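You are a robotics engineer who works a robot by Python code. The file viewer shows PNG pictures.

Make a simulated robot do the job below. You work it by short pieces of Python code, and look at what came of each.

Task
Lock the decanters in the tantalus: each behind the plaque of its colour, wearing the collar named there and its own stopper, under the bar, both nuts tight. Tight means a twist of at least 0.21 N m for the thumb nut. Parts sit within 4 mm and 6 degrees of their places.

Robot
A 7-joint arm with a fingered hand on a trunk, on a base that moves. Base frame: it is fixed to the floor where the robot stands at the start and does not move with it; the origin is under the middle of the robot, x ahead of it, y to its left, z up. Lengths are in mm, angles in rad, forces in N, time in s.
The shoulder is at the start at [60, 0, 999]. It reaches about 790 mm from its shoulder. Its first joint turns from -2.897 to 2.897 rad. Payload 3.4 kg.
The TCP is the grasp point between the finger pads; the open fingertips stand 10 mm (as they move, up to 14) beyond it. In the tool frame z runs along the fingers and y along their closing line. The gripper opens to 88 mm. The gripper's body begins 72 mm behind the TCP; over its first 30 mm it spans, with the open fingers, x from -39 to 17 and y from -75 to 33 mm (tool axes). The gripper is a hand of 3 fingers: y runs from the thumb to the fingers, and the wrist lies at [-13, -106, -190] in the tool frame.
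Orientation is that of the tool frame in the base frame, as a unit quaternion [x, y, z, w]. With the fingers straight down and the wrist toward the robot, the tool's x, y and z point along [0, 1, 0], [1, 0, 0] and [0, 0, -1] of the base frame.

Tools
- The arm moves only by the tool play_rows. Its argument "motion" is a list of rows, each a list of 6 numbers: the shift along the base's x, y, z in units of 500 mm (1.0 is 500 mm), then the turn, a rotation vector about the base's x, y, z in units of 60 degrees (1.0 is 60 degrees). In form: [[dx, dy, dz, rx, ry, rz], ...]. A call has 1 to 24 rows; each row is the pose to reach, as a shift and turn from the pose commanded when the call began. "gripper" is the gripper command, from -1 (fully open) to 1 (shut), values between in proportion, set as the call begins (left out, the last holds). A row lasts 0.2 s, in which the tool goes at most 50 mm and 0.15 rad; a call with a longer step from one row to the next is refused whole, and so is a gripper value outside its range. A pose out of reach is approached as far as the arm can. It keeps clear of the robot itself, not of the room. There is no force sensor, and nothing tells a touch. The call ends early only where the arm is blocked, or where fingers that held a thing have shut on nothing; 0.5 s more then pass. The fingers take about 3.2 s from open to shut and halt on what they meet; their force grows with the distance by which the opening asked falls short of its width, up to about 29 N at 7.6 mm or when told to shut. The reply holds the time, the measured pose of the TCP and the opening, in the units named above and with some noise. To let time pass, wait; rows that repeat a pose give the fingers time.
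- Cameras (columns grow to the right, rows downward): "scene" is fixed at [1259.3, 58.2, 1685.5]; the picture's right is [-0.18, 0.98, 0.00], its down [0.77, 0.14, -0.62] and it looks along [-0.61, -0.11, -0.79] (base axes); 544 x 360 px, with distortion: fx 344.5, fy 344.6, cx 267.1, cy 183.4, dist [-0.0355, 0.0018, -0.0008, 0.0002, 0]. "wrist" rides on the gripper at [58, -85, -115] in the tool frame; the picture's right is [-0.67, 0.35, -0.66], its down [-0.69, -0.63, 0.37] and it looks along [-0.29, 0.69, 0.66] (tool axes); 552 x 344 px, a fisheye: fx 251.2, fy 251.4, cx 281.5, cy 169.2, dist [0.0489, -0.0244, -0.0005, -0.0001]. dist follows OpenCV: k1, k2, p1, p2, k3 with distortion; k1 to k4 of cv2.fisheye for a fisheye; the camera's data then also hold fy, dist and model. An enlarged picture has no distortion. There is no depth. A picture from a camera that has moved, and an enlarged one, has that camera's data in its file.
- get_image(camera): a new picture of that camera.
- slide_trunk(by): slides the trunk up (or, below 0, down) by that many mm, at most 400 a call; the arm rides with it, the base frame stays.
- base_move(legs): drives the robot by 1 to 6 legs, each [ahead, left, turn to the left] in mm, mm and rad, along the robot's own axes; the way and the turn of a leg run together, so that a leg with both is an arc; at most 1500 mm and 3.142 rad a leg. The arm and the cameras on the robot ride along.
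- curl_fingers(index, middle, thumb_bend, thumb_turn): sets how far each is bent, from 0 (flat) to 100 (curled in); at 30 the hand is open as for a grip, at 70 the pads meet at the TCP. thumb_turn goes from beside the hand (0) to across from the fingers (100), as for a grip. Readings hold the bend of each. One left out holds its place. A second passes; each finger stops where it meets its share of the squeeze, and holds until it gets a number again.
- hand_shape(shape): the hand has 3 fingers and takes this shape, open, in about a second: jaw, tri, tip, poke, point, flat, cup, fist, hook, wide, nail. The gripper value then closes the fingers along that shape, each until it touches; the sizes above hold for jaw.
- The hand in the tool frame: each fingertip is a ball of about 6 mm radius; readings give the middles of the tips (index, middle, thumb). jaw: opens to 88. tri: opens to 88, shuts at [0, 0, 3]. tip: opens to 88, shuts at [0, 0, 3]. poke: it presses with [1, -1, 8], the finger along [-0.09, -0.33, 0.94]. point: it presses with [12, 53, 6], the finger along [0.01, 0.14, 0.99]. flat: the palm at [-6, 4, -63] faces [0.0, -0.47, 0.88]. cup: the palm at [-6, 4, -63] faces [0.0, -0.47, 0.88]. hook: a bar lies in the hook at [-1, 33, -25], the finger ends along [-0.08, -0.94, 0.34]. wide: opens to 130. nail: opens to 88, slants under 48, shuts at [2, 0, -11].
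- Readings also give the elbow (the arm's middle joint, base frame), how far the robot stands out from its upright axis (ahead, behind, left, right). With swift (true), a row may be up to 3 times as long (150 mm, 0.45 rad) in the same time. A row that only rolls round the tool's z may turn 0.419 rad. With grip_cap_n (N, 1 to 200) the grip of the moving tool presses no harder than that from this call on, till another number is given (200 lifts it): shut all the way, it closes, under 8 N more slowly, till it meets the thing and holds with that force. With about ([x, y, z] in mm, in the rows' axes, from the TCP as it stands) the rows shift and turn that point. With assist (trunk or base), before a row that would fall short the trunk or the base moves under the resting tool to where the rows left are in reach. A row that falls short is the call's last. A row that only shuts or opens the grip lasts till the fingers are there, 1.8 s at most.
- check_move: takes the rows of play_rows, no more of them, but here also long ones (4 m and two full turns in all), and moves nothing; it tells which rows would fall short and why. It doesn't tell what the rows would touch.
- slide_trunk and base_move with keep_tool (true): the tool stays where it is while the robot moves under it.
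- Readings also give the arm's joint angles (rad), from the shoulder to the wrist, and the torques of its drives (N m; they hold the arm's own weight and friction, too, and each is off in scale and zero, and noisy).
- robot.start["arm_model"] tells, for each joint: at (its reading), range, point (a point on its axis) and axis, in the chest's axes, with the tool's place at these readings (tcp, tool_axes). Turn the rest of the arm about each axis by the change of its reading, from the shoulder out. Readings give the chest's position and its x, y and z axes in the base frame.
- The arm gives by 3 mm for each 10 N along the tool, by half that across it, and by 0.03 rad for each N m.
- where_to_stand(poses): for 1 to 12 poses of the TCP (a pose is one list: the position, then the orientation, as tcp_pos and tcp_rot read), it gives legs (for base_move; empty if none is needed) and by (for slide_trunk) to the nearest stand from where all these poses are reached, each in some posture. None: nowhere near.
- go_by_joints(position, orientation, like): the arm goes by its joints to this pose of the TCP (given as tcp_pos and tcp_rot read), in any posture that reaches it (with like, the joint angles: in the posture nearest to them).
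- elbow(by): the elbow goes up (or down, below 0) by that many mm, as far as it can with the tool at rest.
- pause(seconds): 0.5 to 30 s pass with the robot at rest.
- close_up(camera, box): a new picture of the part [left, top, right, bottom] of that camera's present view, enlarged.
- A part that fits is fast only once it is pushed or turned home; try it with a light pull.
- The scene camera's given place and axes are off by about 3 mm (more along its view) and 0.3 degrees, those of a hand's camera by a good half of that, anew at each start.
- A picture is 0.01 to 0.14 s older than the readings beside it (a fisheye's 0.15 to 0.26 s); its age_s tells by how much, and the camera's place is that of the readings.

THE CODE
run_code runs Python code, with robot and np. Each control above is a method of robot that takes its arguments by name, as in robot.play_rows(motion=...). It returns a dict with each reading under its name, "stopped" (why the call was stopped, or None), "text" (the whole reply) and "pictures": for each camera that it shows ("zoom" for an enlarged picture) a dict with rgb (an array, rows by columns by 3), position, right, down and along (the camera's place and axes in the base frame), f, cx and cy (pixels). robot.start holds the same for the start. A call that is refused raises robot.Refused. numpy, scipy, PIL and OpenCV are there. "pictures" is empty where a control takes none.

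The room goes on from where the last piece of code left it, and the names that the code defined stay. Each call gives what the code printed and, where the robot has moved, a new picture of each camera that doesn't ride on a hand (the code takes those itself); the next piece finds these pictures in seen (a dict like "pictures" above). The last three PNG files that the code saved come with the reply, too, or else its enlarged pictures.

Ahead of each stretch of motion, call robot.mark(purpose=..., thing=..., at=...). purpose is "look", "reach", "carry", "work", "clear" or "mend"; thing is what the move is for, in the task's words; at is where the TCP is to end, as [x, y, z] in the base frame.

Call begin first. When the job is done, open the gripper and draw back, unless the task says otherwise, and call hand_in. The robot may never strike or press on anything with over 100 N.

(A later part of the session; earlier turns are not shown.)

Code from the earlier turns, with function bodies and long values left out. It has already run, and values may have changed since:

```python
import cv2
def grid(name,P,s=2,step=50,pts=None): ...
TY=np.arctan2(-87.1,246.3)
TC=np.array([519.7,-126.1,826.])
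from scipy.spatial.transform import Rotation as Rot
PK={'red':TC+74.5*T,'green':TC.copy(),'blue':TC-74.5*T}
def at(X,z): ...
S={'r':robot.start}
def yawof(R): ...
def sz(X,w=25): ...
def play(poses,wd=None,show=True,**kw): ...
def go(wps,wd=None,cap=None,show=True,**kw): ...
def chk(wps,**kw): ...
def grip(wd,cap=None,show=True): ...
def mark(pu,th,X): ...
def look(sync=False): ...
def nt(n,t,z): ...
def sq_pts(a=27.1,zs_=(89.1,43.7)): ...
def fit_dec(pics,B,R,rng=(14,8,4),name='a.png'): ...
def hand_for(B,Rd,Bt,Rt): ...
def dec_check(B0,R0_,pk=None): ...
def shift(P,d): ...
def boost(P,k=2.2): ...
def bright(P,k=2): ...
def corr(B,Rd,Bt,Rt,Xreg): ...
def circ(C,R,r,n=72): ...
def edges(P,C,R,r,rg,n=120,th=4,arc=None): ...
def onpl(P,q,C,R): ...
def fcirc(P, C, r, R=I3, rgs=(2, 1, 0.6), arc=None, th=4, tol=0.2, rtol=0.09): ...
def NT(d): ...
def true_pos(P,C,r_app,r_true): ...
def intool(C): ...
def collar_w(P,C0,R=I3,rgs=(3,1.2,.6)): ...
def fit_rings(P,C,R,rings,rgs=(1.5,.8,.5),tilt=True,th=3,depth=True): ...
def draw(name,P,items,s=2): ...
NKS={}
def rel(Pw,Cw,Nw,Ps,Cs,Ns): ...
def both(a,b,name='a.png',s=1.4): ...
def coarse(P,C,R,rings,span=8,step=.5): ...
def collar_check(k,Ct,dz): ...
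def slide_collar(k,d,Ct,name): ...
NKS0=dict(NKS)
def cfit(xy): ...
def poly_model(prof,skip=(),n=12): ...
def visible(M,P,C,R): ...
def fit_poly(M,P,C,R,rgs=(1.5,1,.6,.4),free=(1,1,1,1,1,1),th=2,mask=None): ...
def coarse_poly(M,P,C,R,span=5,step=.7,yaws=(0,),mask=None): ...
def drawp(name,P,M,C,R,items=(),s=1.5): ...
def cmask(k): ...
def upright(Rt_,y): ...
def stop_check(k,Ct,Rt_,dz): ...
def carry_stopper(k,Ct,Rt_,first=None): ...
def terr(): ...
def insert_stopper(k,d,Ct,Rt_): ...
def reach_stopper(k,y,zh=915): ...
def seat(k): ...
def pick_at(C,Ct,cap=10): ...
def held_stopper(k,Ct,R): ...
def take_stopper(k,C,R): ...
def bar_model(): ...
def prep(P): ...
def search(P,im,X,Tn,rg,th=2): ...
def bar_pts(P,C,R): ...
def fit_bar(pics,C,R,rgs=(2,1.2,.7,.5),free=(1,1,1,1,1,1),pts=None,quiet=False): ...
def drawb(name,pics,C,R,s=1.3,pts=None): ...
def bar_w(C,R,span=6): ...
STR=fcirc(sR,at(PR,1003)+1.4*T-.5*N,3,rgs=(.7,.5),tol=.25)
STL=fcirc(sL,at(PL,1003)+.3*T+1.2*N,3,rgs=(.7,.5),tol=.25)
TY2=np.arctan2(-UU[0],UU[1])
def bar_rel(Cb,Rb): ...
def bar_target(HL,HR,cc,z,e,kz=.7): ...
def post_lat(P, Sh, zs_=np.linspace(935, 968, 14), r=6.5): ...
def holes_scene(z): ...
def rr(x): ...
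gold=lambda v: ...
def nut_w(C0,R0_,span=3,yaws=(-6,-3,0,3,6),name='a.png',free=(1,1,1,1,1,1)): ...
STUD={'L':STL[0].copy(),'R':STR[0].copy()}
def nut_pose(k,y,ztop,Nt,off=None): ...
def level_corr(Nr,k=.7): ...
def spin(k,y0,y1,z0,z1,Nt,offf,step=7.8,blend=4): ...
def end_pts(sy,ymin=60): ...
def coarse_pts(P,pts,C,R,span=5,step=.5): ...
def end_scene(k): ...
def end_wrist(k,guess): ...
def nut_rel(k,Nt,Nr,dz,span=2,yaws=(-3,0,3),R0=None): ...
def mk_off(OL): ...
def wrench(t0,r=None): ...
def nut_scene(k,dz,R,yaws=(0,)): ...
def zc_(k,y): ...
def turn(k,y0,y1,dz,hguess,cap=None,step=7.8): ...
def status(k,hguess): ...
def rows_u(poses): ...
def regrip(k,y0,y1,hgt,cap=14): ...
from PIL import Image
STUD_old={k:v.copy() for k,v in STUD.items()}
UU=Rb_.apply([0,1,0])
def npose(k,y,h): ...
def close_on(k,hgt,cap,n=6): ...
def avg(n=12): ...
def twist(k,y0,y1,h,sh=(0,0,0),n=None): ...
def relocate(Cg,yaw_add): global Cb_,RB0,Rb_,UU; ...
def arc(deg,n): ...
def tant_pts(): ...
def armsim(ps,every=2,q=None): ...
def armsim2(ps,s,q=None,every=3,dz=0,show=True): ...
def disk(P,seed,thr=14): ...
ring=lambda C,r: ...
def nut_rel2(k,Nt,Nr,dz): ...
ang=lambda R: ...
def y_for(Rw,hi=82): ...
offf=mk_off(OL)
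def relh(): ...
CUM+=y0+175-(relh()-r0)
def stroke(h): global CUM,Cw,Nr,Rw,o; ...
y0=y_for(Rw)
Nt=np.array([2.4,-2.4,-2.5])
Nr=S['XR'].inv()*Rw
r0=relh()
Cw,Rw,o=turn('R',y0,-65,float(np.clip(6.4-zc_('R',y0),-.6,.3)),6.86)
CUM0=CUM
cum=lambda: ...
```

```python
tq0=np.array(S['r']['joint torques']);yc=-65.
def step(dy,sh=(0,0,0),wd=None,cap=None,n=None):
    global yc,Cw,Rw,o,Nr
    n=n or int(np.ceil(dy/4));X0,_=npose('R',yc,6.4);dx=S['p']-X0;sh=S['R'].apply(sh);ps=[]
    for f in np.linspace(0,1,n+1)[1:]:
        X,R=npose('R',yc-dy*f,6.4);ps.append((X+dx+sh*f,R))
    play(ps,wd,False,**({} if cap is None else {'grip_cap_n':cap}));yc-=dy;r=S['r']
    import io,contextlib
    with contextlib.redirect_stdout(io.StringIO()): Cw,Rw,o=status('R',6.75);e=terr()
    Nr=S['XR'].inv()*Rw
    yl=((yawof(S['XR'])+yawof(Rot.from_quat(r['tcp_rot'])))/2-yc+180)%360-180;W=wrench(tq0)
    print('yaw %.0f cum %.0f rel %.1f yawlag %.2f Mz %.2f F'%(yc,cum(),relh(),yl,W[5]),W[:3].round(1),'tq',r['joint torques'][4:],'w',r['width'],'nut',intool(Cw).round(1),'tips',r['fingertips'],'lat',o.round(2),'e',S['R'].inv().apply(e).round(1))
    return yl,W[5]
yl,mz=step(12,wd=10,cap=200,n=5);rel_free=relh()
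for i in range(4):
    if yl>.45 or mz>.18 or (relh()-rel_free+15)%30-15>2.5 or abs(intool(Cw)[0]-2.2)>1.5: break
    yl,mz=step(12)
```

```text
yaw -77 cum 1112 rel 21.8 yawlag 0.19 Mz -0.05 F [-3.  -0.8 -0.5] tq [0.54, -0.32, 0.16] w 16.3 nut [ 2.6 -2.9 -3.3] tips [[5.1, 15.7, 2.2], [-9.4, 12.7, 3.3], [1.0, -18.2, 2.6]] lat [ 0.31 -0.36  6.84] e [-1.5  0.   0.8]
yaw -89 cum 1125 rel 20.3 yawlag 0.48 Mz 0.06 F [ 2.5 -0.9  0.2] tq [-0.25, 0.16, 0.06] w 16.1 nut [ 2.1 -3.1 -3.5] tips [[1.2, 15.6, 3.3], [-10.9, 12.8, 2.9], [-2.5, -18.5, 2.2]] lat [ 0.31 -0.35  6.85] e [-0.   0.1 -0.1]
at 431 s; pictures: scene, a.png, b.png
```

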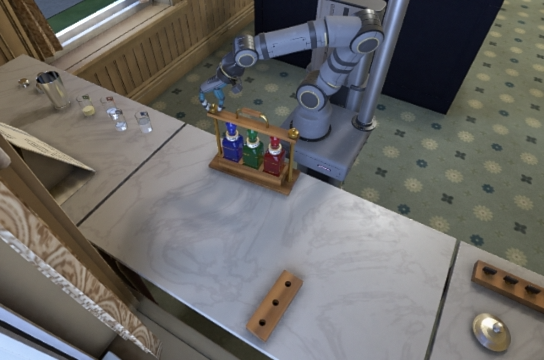

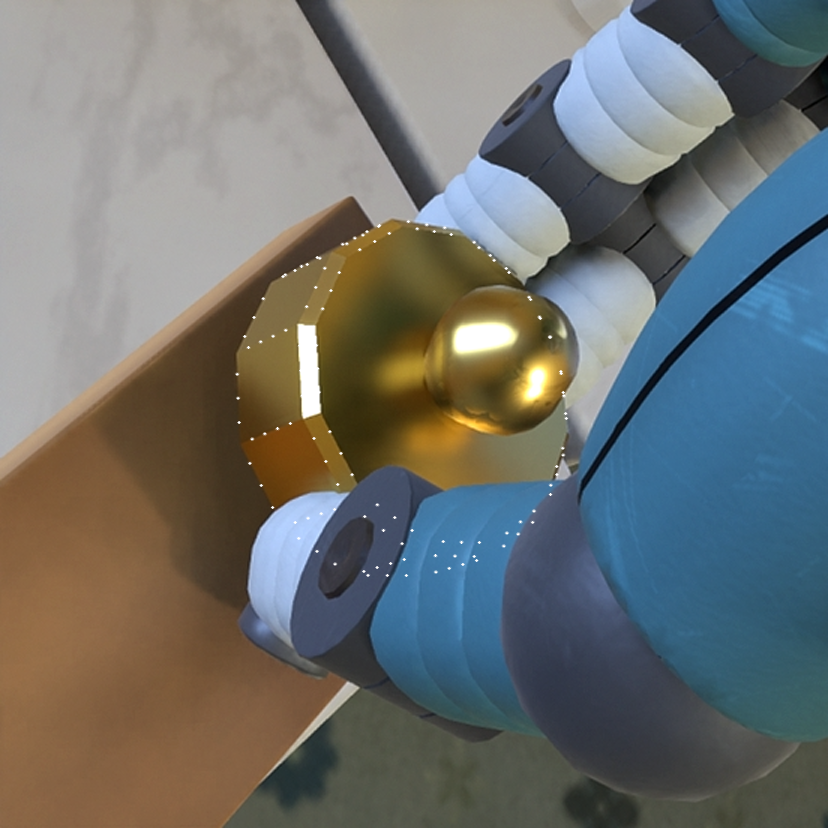

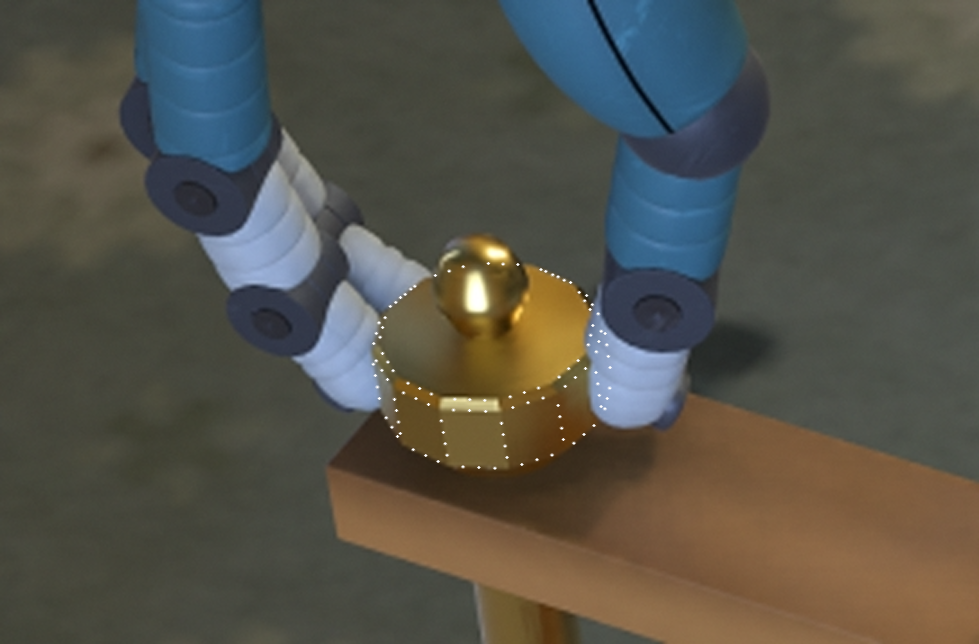

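```python
yl,mz=step(12,sh=(.7,0,0),wd=0,cap=14,n=5)
```

```text
yaw -101 cum 1125 rel 3.0 yawlag 0.46 Mz 0.05 F [-0.7 -0.1 -1.1] tq [0.26, -0.39, 0.16] w 19.0 nut [ 2.3 -2.2 -2.7] tips [[6.4, 15.1, 3.9], [-9.9, 13.6, 2.6], [-2.9, -18.0, 2.2]] lat [ 0.31 -0.36  6.84] e [-1.9  0.2  0.3]
at 433 s; pictures: scene, a.png, b.png
```

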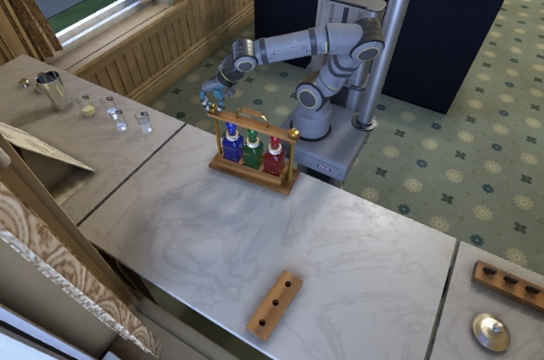

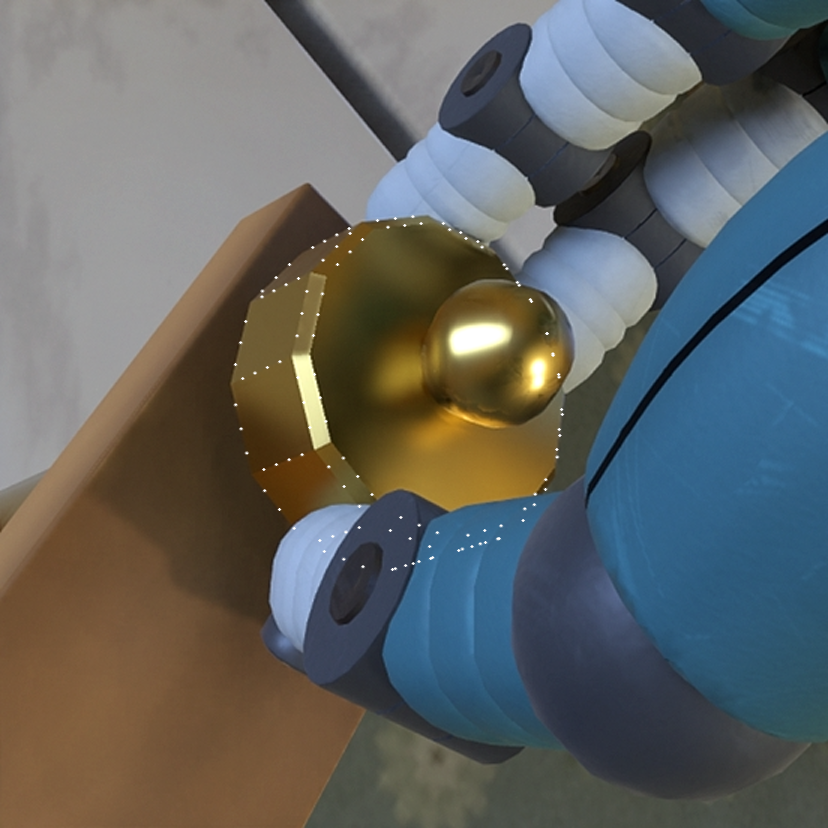

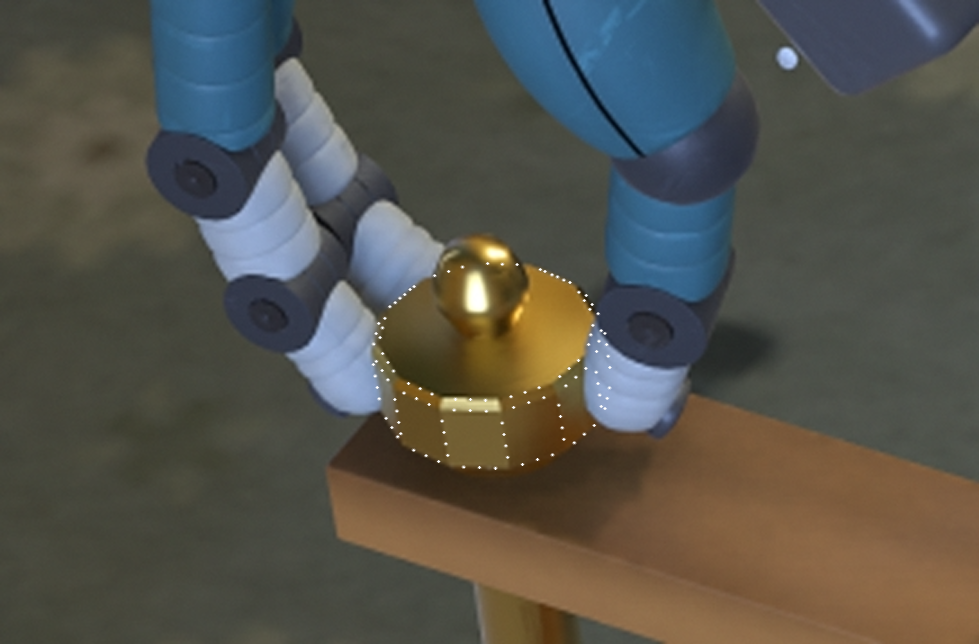

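```python
mark('work','right thumb nut',S['p']);A0=ang(Rw)%30;print(A0)
grip(36,show=False)
y1=-112.5;play(spin('R',yc,y1,6.5,6.5,Nt,offf,6,2),show=False);yc=y1
tq_open=np.array(S['r']['joint torques'])
Cw,Rw,o=close_on('R',6.8,200,8);Nr=S['XR'].inv()*Rw
print(tq_open,S['r']['joint torques'],S['r']['fingertips'])
```

```text
22.459200533811913
cam tcp [ 474.79 -251.7  1009.82] yaw -112.50 zax [0.0059, 0.0011] | cam-cmd [-0.73  2.    0.17] read-cam [ 0.81 -0.2   1.18]
track err [-0.89  1.79  0.38]
  poly [ 477.83 -251.37 1012.48] tilt n,t [-0.06 -0.24] inl 96 / 101 / 108
before closing [ 2.69 -1.48 -2.63]
[-0.23  0.23  0.36]
cmd [ 475.34 -253.52 1009.94] t 438.2 stop None tcp [475.1, -251.8, 1011.1] yaw -112.3 zax [0.004, 0.001] w 18.2 q [1.778, -0.66, 0.969, 2.157, 0.094, 0.916, 0.791] chest [262.6, 62.6, 999.6]
cam tcp [ 473.62 -252.22 1010.64] yaw -112.37 zax [0.0042, -0.0001] | cam-cmd [-1.71  1.3   0.7 ] read-cam [1.48 0.42 0.46]
track err [-1.33  1.28  0.48]
  poly [ 476.39 -251.79 1013.09] tilt n,t [ 0.08 -0.26] inl 76 / 81 / 108
nut in tool [ 2.4  -1.46 -2.43] ang 22.4 rel hand 14.8
  poly [ 476.16 -248.22 1009.8 ] tilt n,t [ 0.08 -0.26] inl 63 / 73 / 112
scene: lateral [ 0.31 -0.36] height if centred 6.85 ang 21.9
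bar end moved [-0.25  0.12  0.  ]
[-0.32  0.94 -2.88 -3.42 -0.18 -0.13  0.06] [-0.37, 1.36, -4.33, -3.38, -0.46, -0.29, 0.03] [[1.2, 16.3, 3.3], [-9.1, 14.3, 3.5], [0.3, -18.1, 2.1]]
at 438 s; pictures: scene, a.png, b.png
```

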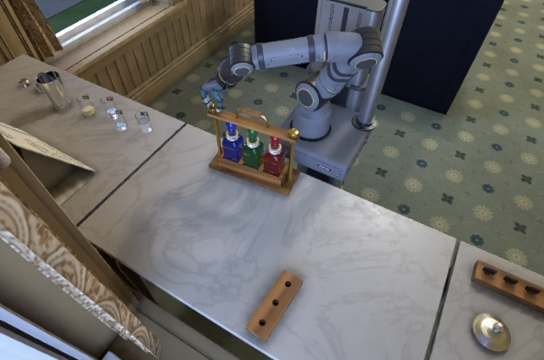

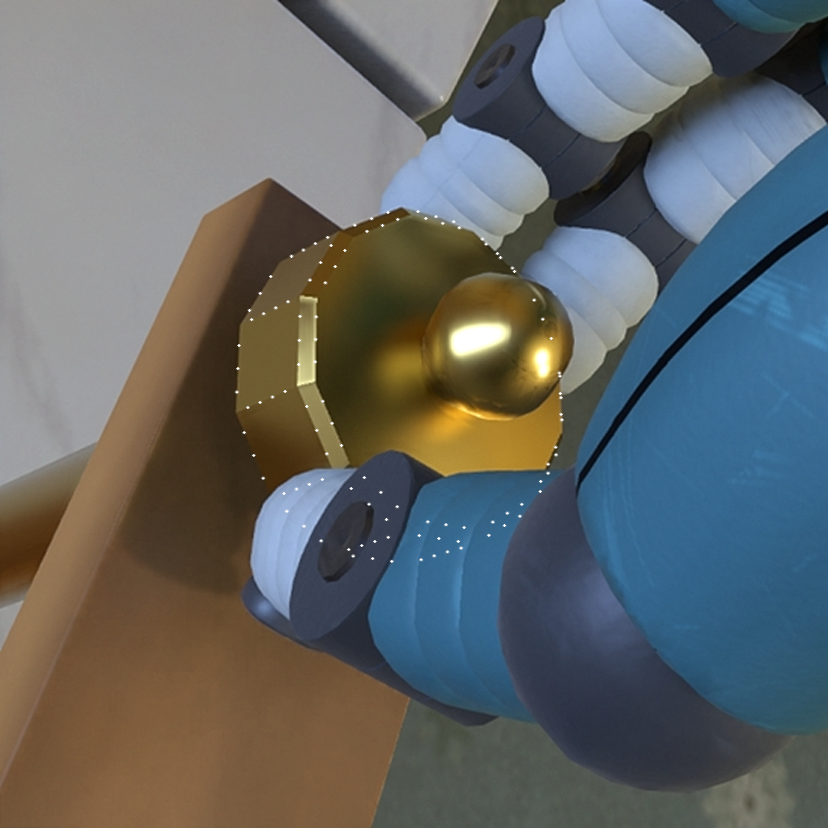

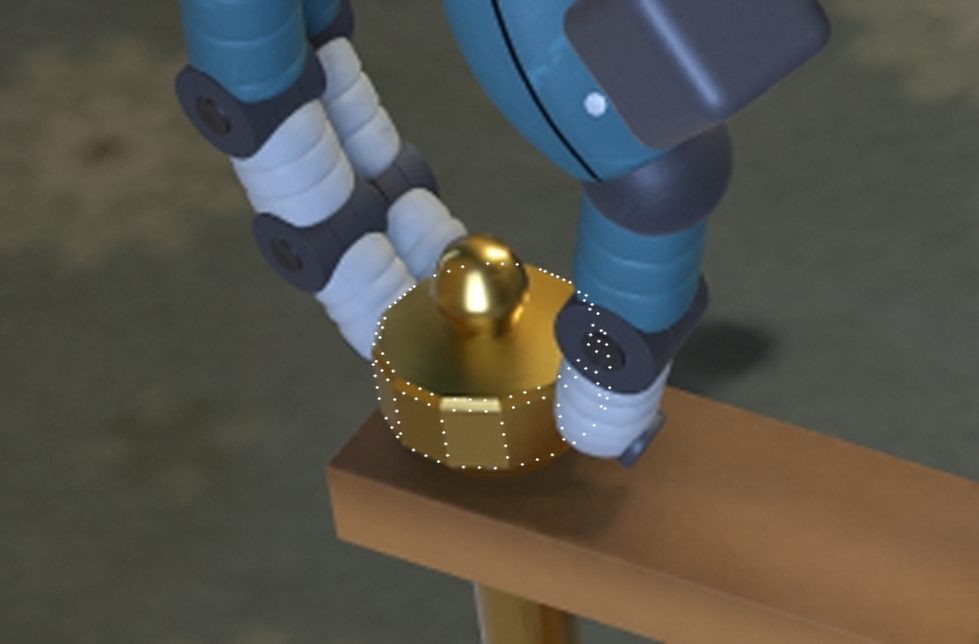

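```python
tq0=(tq_open+np.array(S['r']['joint torques']))/2;r0=relh();y0=yawof(S['XR']);CUM0=1125
yl,mz=step(10,sh=(.2,0,0),n=4)
```

```text
yaw -122 cum 1125 rel 24.7 yawlag 0.37 Mz 0.03 F [-1.5  0.9 -1.2] tq [-0.16, -0.57, 0.13] w 17.3 nut [ 2.7 -1.8 -2.4] tips [[5.4, 15.7, 3.0], [-11.0, 14.0, 2.9], [-3.2, -16.8, 1.6]] lat [ 0.31 -0.36  6.84] e [-1.2 -1.6 -0.4]
at 440 s; pictures: scene, a.png, b.png
```

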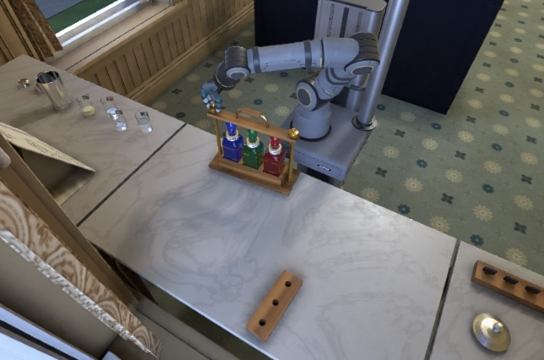

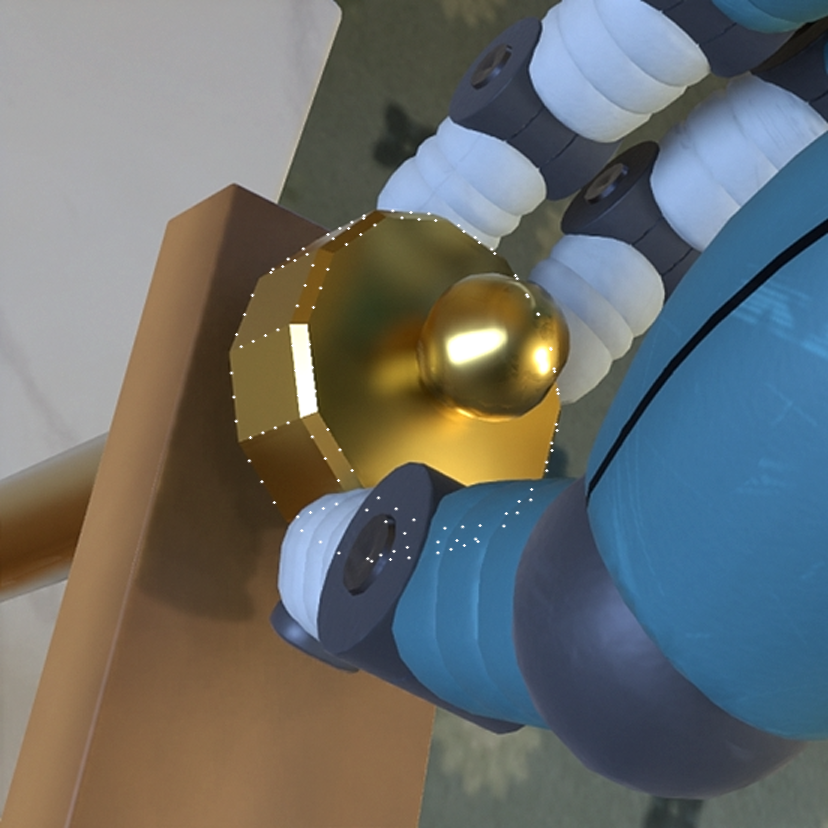

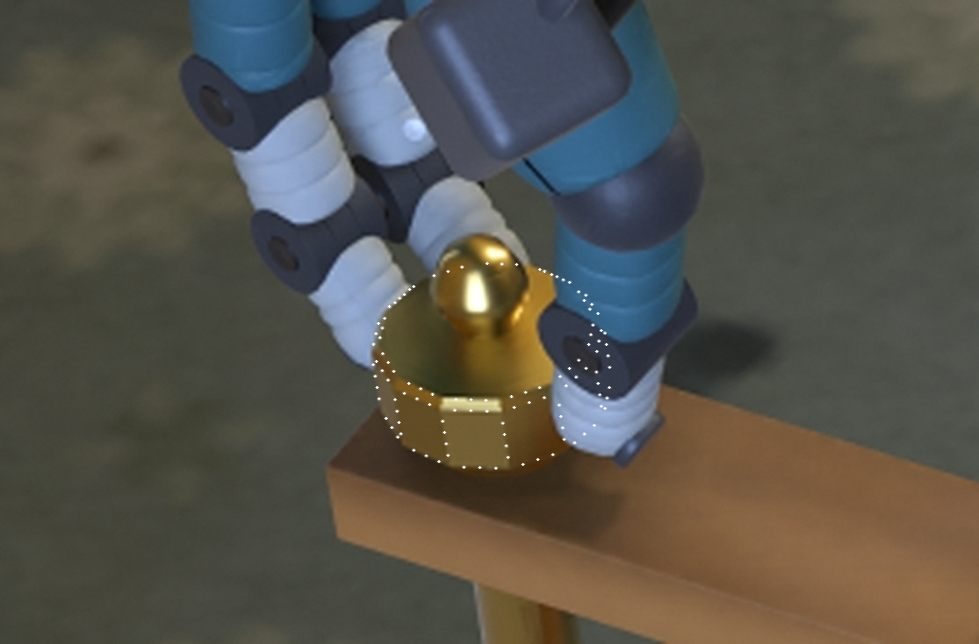

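```python
yl,mz=step(8,sh=(0,.3,0),n=3)
```

```text
yaw -130 cum 1126 rel 1.1 yawlag 0.54 Mz 0.20 F [0.5 2.  0. ] tq [-0.44, -0.44, 0.25] w 17.2 nut [ 2.2 -1.8 -2.2] tips [[4.0, 16.2, 3.0], [-9.7, 13.9, 3.8], [-5.0, -17.3, 2.1]] lat [ 0.31 -0.36  6.83] e [-0.8 -1.1 -0.6]
at 441 s; pictures: scene, a.png, b.png
```

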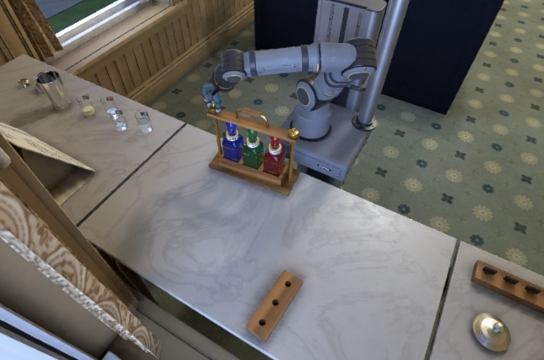

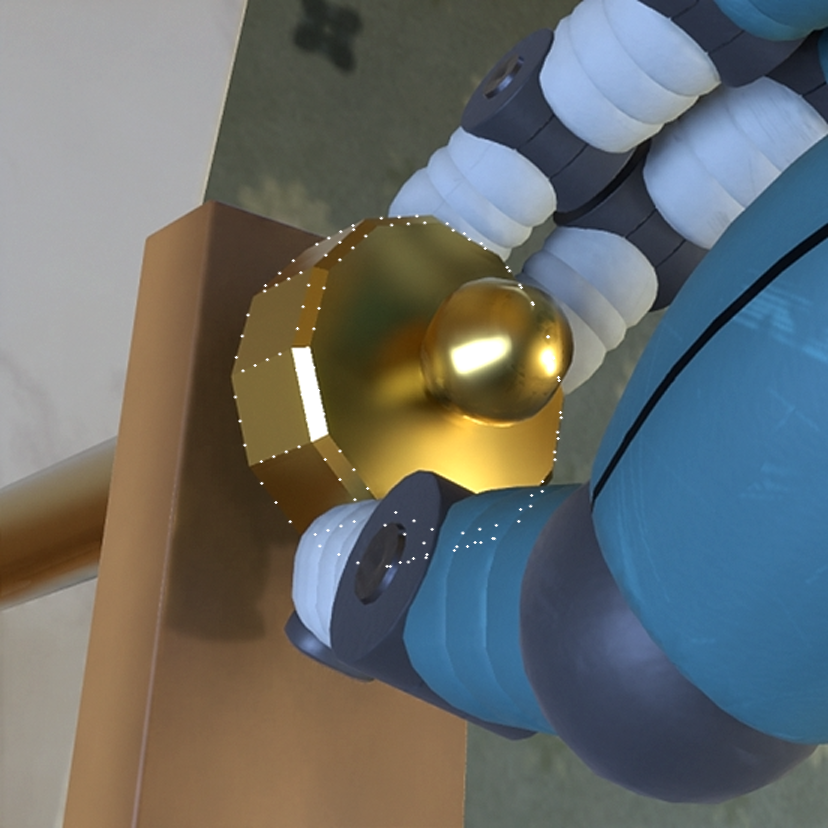

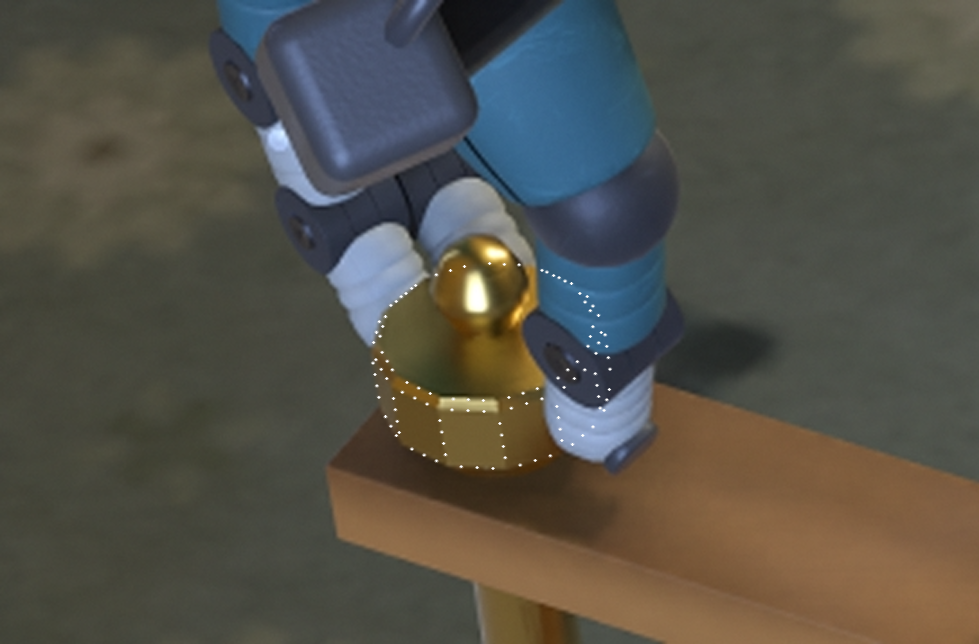

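```python
yl,mz=step(5,sh=(0,.2,0),n=2)
```

```text
yaw -136 cum 1132 rel 0.6 yawlag 0.45 Mz 0.25 F [-0.1  1.4  1.6] tq [-0.13, -0.29, 0.29] w 17.2 nut [ 2.7 -1.9 -2.5] tips [[4.0, 16.2, 3.0], [-8.2, 14.0, 2.4], [-3.3, -16.7, 1.5]] lat [ 0.32 -0.37  6.83] e [-1.4 -1.3 -0.2]
at 442 s; pictures: scene, a.png, b.png
```

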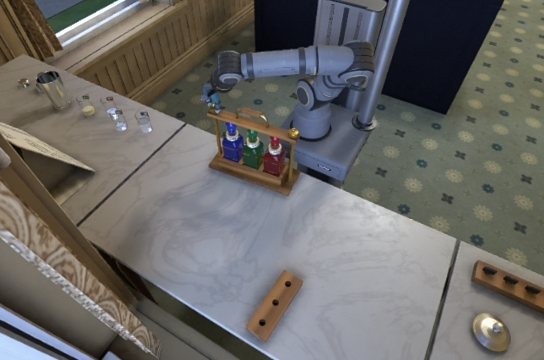

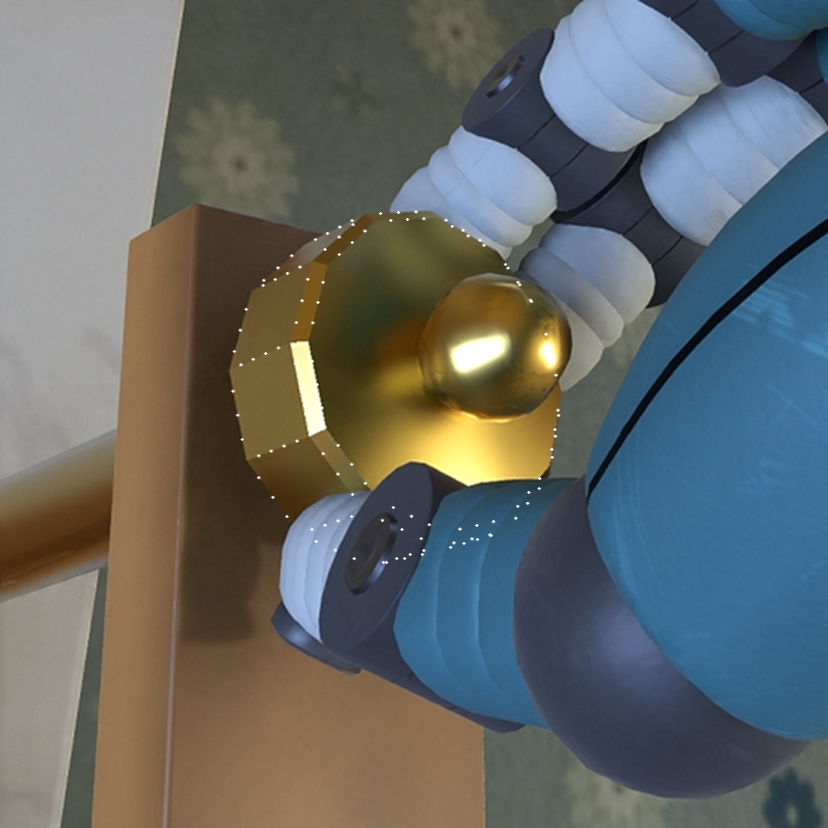

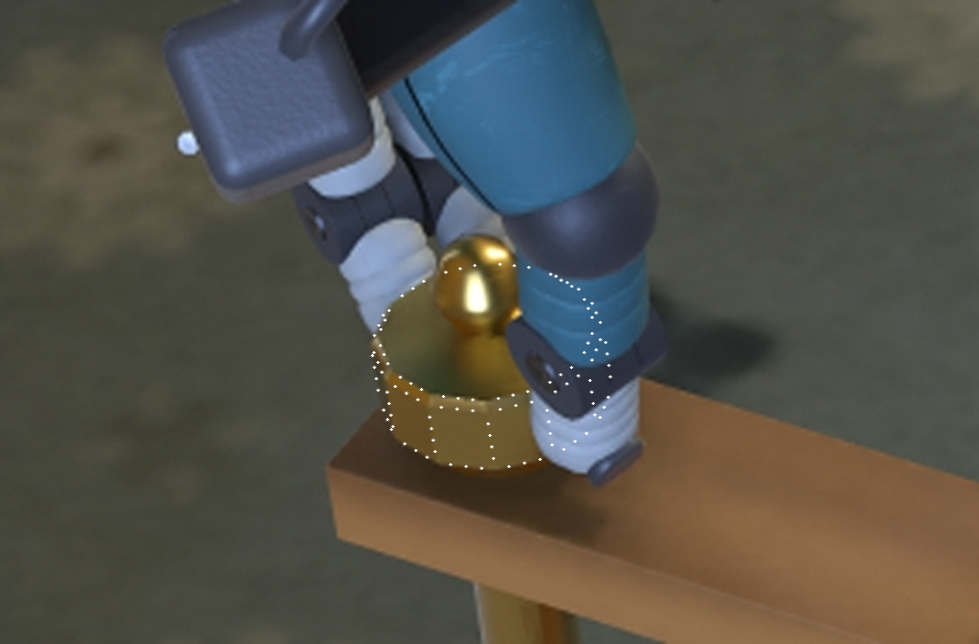

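```python
yl,mz=step(4,sh=(0,.1,0),n=2)
```

```text
yaw -140 cum 1136 rel 0.5 yawlag 0.68 Mz 0.34 F [-0.2  3.   0.6] tq [-0.26, -0.58, 0.4] w 17.3 nut [ 2.9 -1.8 -2.5] tips [[4.0, 16.2, 3.0], [-9.2, 13.5, 2.5], [-3.3, -16.7, 1.5]] lat [ 0.25 -0.29  6.81] e [-1.4 -1.3  0. ]
at 443 s; pictures: scene, a.png, b.png
```

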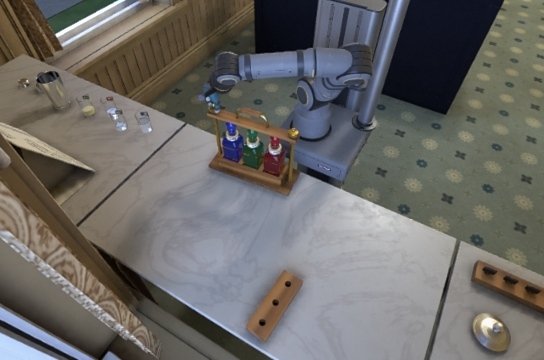

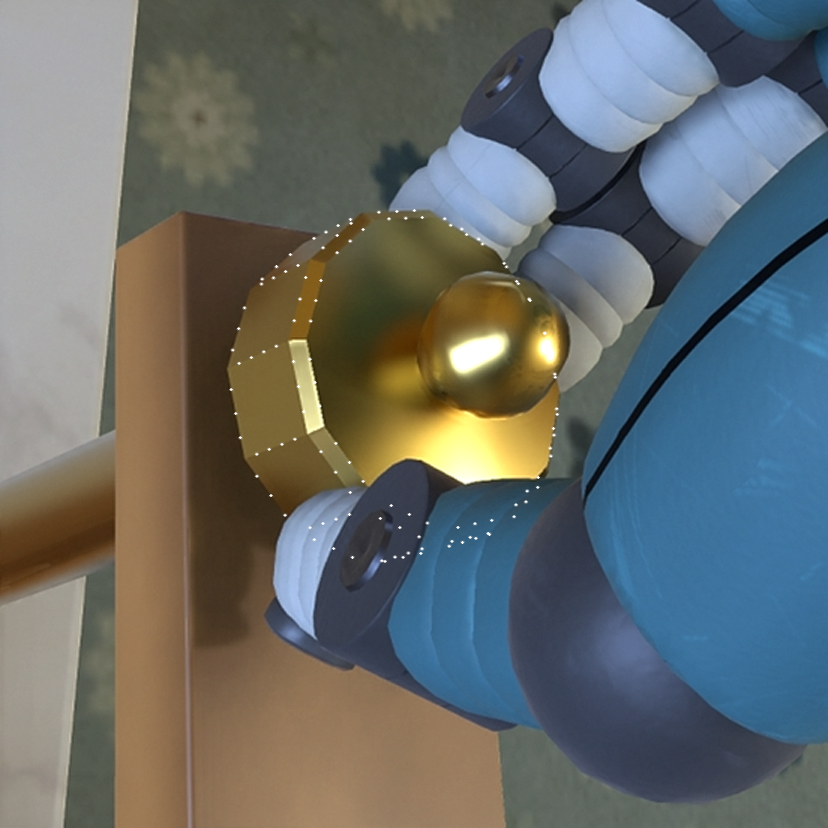

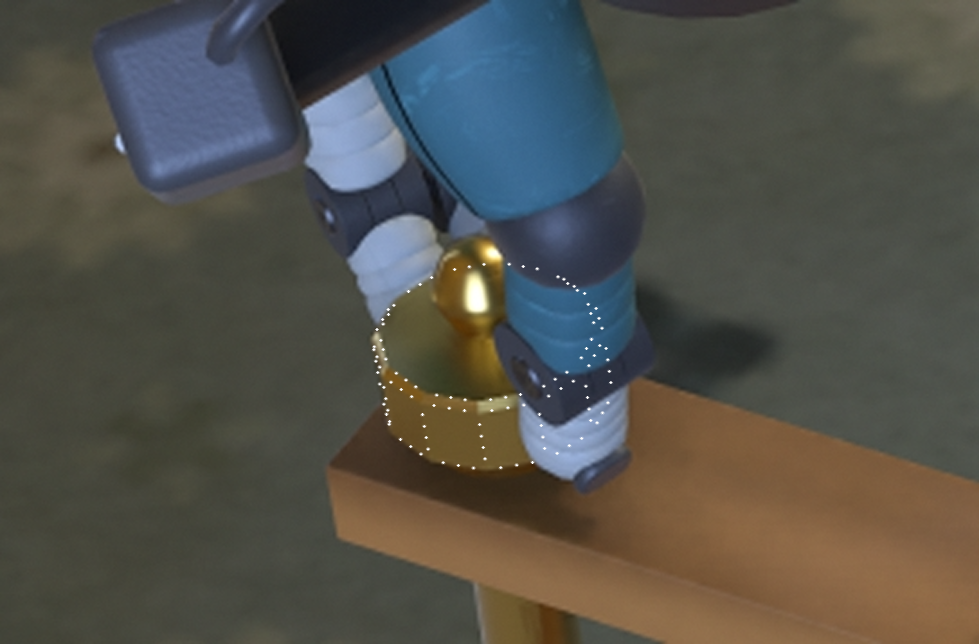

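```python
A_R=ang(Rw)%30;tq_load=np.array(S['r']['joint torques']);r_load=S['r']
g=nt(455,-115,1130);w_=[(at(S['p'],1065),None),(g,-120)];chk(w_)
mark('clear','right thumb nut',g)
r=grip(50);print(r['joint torques'],'torque by difference',wrench(np.array(r['joint torques']),r_load))
look();Cw,Rw=nut_w(S['X']+S['XR'].apply(Nt),S['XR']*Nr,3);print('angle before/after',A_R,ang(Rw)%30)
assert r['width']>44
go(w_,wd=88,rc=25,start=10)
grid('b.png',robot.close_up(camera='scene',box=[195,95,315,215])['pictures']['zoom'],2)
grid('c.png',robot.get_image(camera='wrist')['pictures']['wrist'],2)
```

```text
7 rows: every row is in reach
fingertips at the last pose, as now bent (base frame): [[386.0, -277.0, 1127.0], [374.0, -268.0, 1127.0], [396.0, -245.0, 1128.0]]
cmd [ 474.84 -253.54 1009.99] t 444.2 stop None tcp [474.9, -254.4, 1010.4] yaw -139.3 zax [0.005, -0.004] w 49.4 q [2.089, -0.747, 1.225, 1.979, 0.101, 1.196, 1.187] chest [262.5, 62.5, 999.6]
[[4.3, 31.0, 2.8], [-10.4, 30.7, 3.3], [0.1, -32.2, 2.5]] [47.0, 47.0, 49.0, 100.0]
[-0.59, 2.75, -4.17, -2.73, -0.26, -0.09, 0.04] torque by difference [-0.93  2.88 -0.92 -0.   -0.    0.33]
cam tcp [ 473.25 -253.29 1010.33] yaw -139.19 zax [-0.0011, -0.0014] | cam-cmd [-1.6   0.25  0.35] read-cam [ 1.65 -1.11  0.07]
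  poly [ 476.64 -252.96 1012.83] tilt n,t [ 0.04 -0.18] inl 107 / 115 / 118
nut in tool [ 1.97 -2.78 -2.5 ] ang 11.1 rel hand 0.3
angle before/after 11.616776433399936 11.125934528027809
cmd [ 390.29 -260.63 1130.  ] t 446.1 stop None tcp [390.1, -261.7, 1130.6] yaw -120.0 zax [-0.001, -0.004] w 81.9 q [1.824, -0.607, 0.654, 1.862, 0.014, 1.222, 0.592] chest [262.1, 62.3, 999.7]
at 447 s; pictures: scene, a.png, b.png, c.png
```

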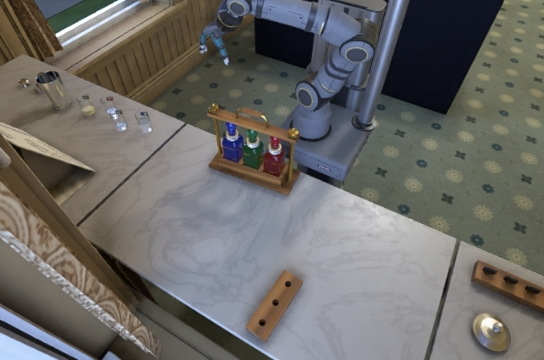

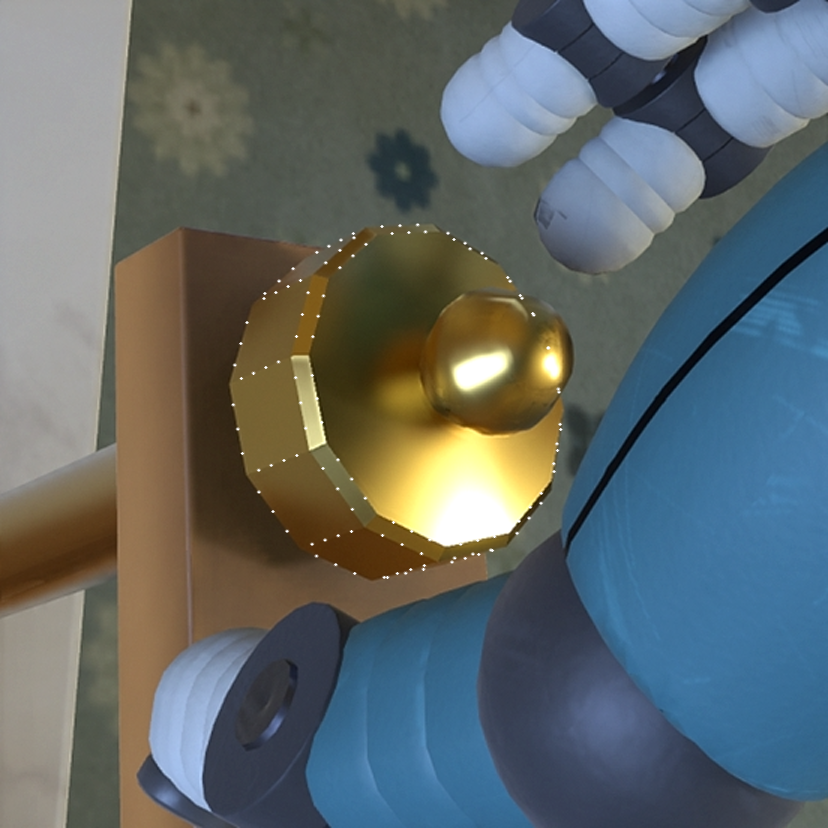

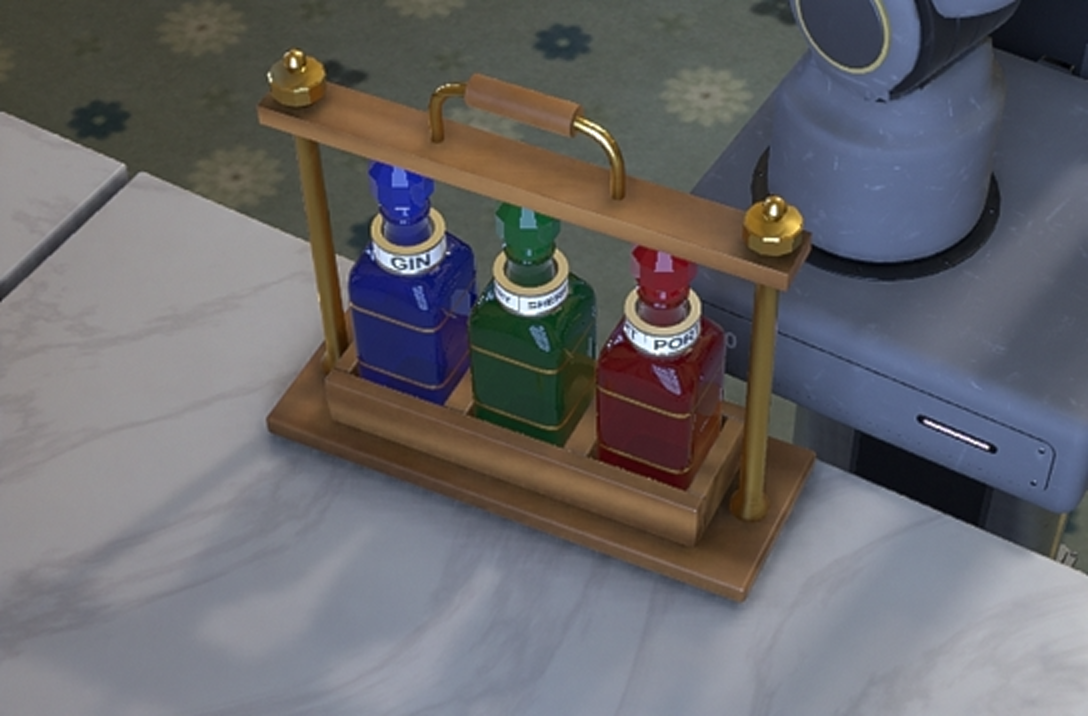

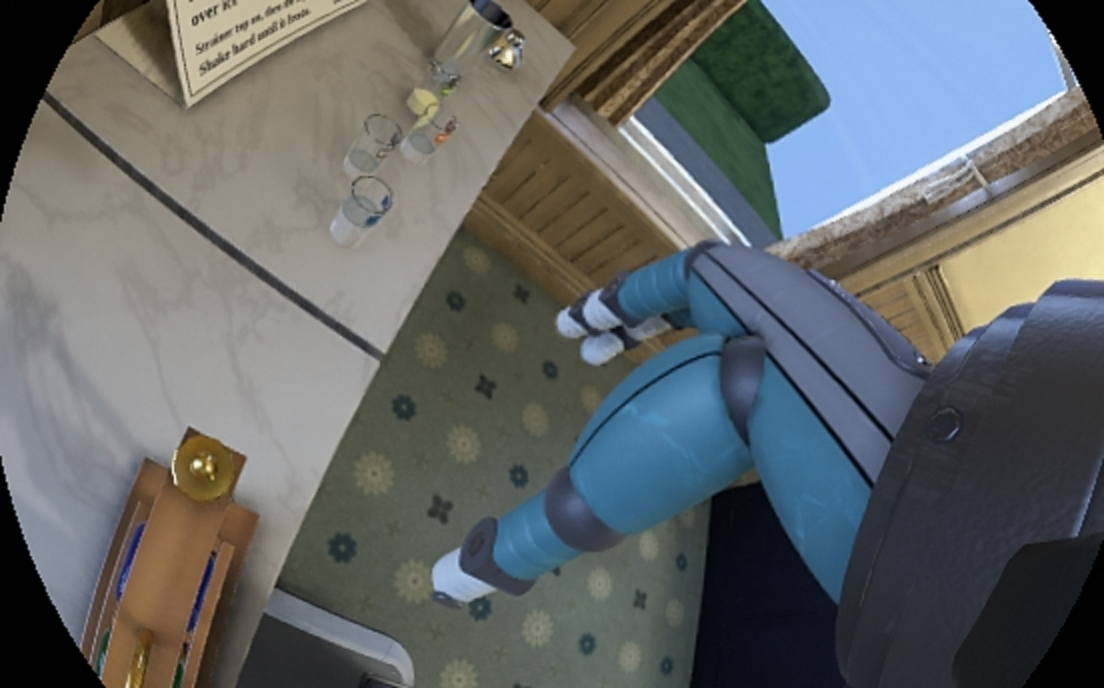

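```python
print('PK',PK,'NKS',NKS,'NKS0',NKS0,'TC',TC,'TY',TY,TY2,'STR',STR,STL,STUD,STUD_old)
for k,a_ in(('L',17.4),('R',11.1)): nut_scene(k,6.75,Rot.from_rotvec([0,0,np.radians(a_)]),(-3,0,3))
mid=(STUD['L']+STUD['R'])/2
ims=[bright(sz(at(mid+UU*s,935),36),1.25)['rgb'][:,110:434] for s in(-72,0,72)]
Image.fromarray(cv2.resize(np.hstack(ims).astype(np.uint8),None,fx=1.6,fy=1.6,interpolation=cv2.INTER_CUBIC)).save('a.png')
grid('c.png',bright(sz(at(mid,850),68),1.3),2.4)
```

```text
PK {'red': array([544.63, -55.89, 826.  ]), 'green': array([ 519.7, -126.1,  826. ]), 'blue': array([ 494.77, -196.31,  826.  ])} NKS {'red': array([543.61, -56.24, 939.5 ]), 'green': array([ 517.98, -127.29,  939.5 ]), 'blue': array([ 493.33, -196.33,  939.5 ])} NKS0 {'red': array([543.58, -56.43, 939.5 ]), 'green': array([ 517.96, -127.59,  939.5 ]), 'blue': array([ 493.28, -196.59,  939.5 ])} TC [ 519.7 -126.1  826. ] TY -0.33990836484865355 -0.34612689661926144 STR (array([ 476.07, -247.75, 1003.  ]), 3.0004097320450844, 116) (array([ 564.27,   -3.07, 1003.  ]), 2.9363833707422002, 91) {'L': array([ 540.05,    4.03, 1003.  ]), 'R': array([ 476.04, -247.75, 1003.  ])} {'L': array([ 564.27,   -3.07, 1003.  ]), 'R': array([ 477.09, -247.75, 1003.  ])}
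  poly [ 539.92    4.03 1009.75] tilt n,t [0. 0.] inl 97 / 115 / 115
scene: lateral [-0.  0.] height if centred 6.87 ang 17.4
  poly [ 476.   -248.23 1009.75] tilt n,t [0. 0.] inl 82 / 96 / 109
scene: lateral [ 0.29 -0.33] height if centred 6.93 ang 10.4
at 451 s; pictures: b.png, a.png, c.png
```

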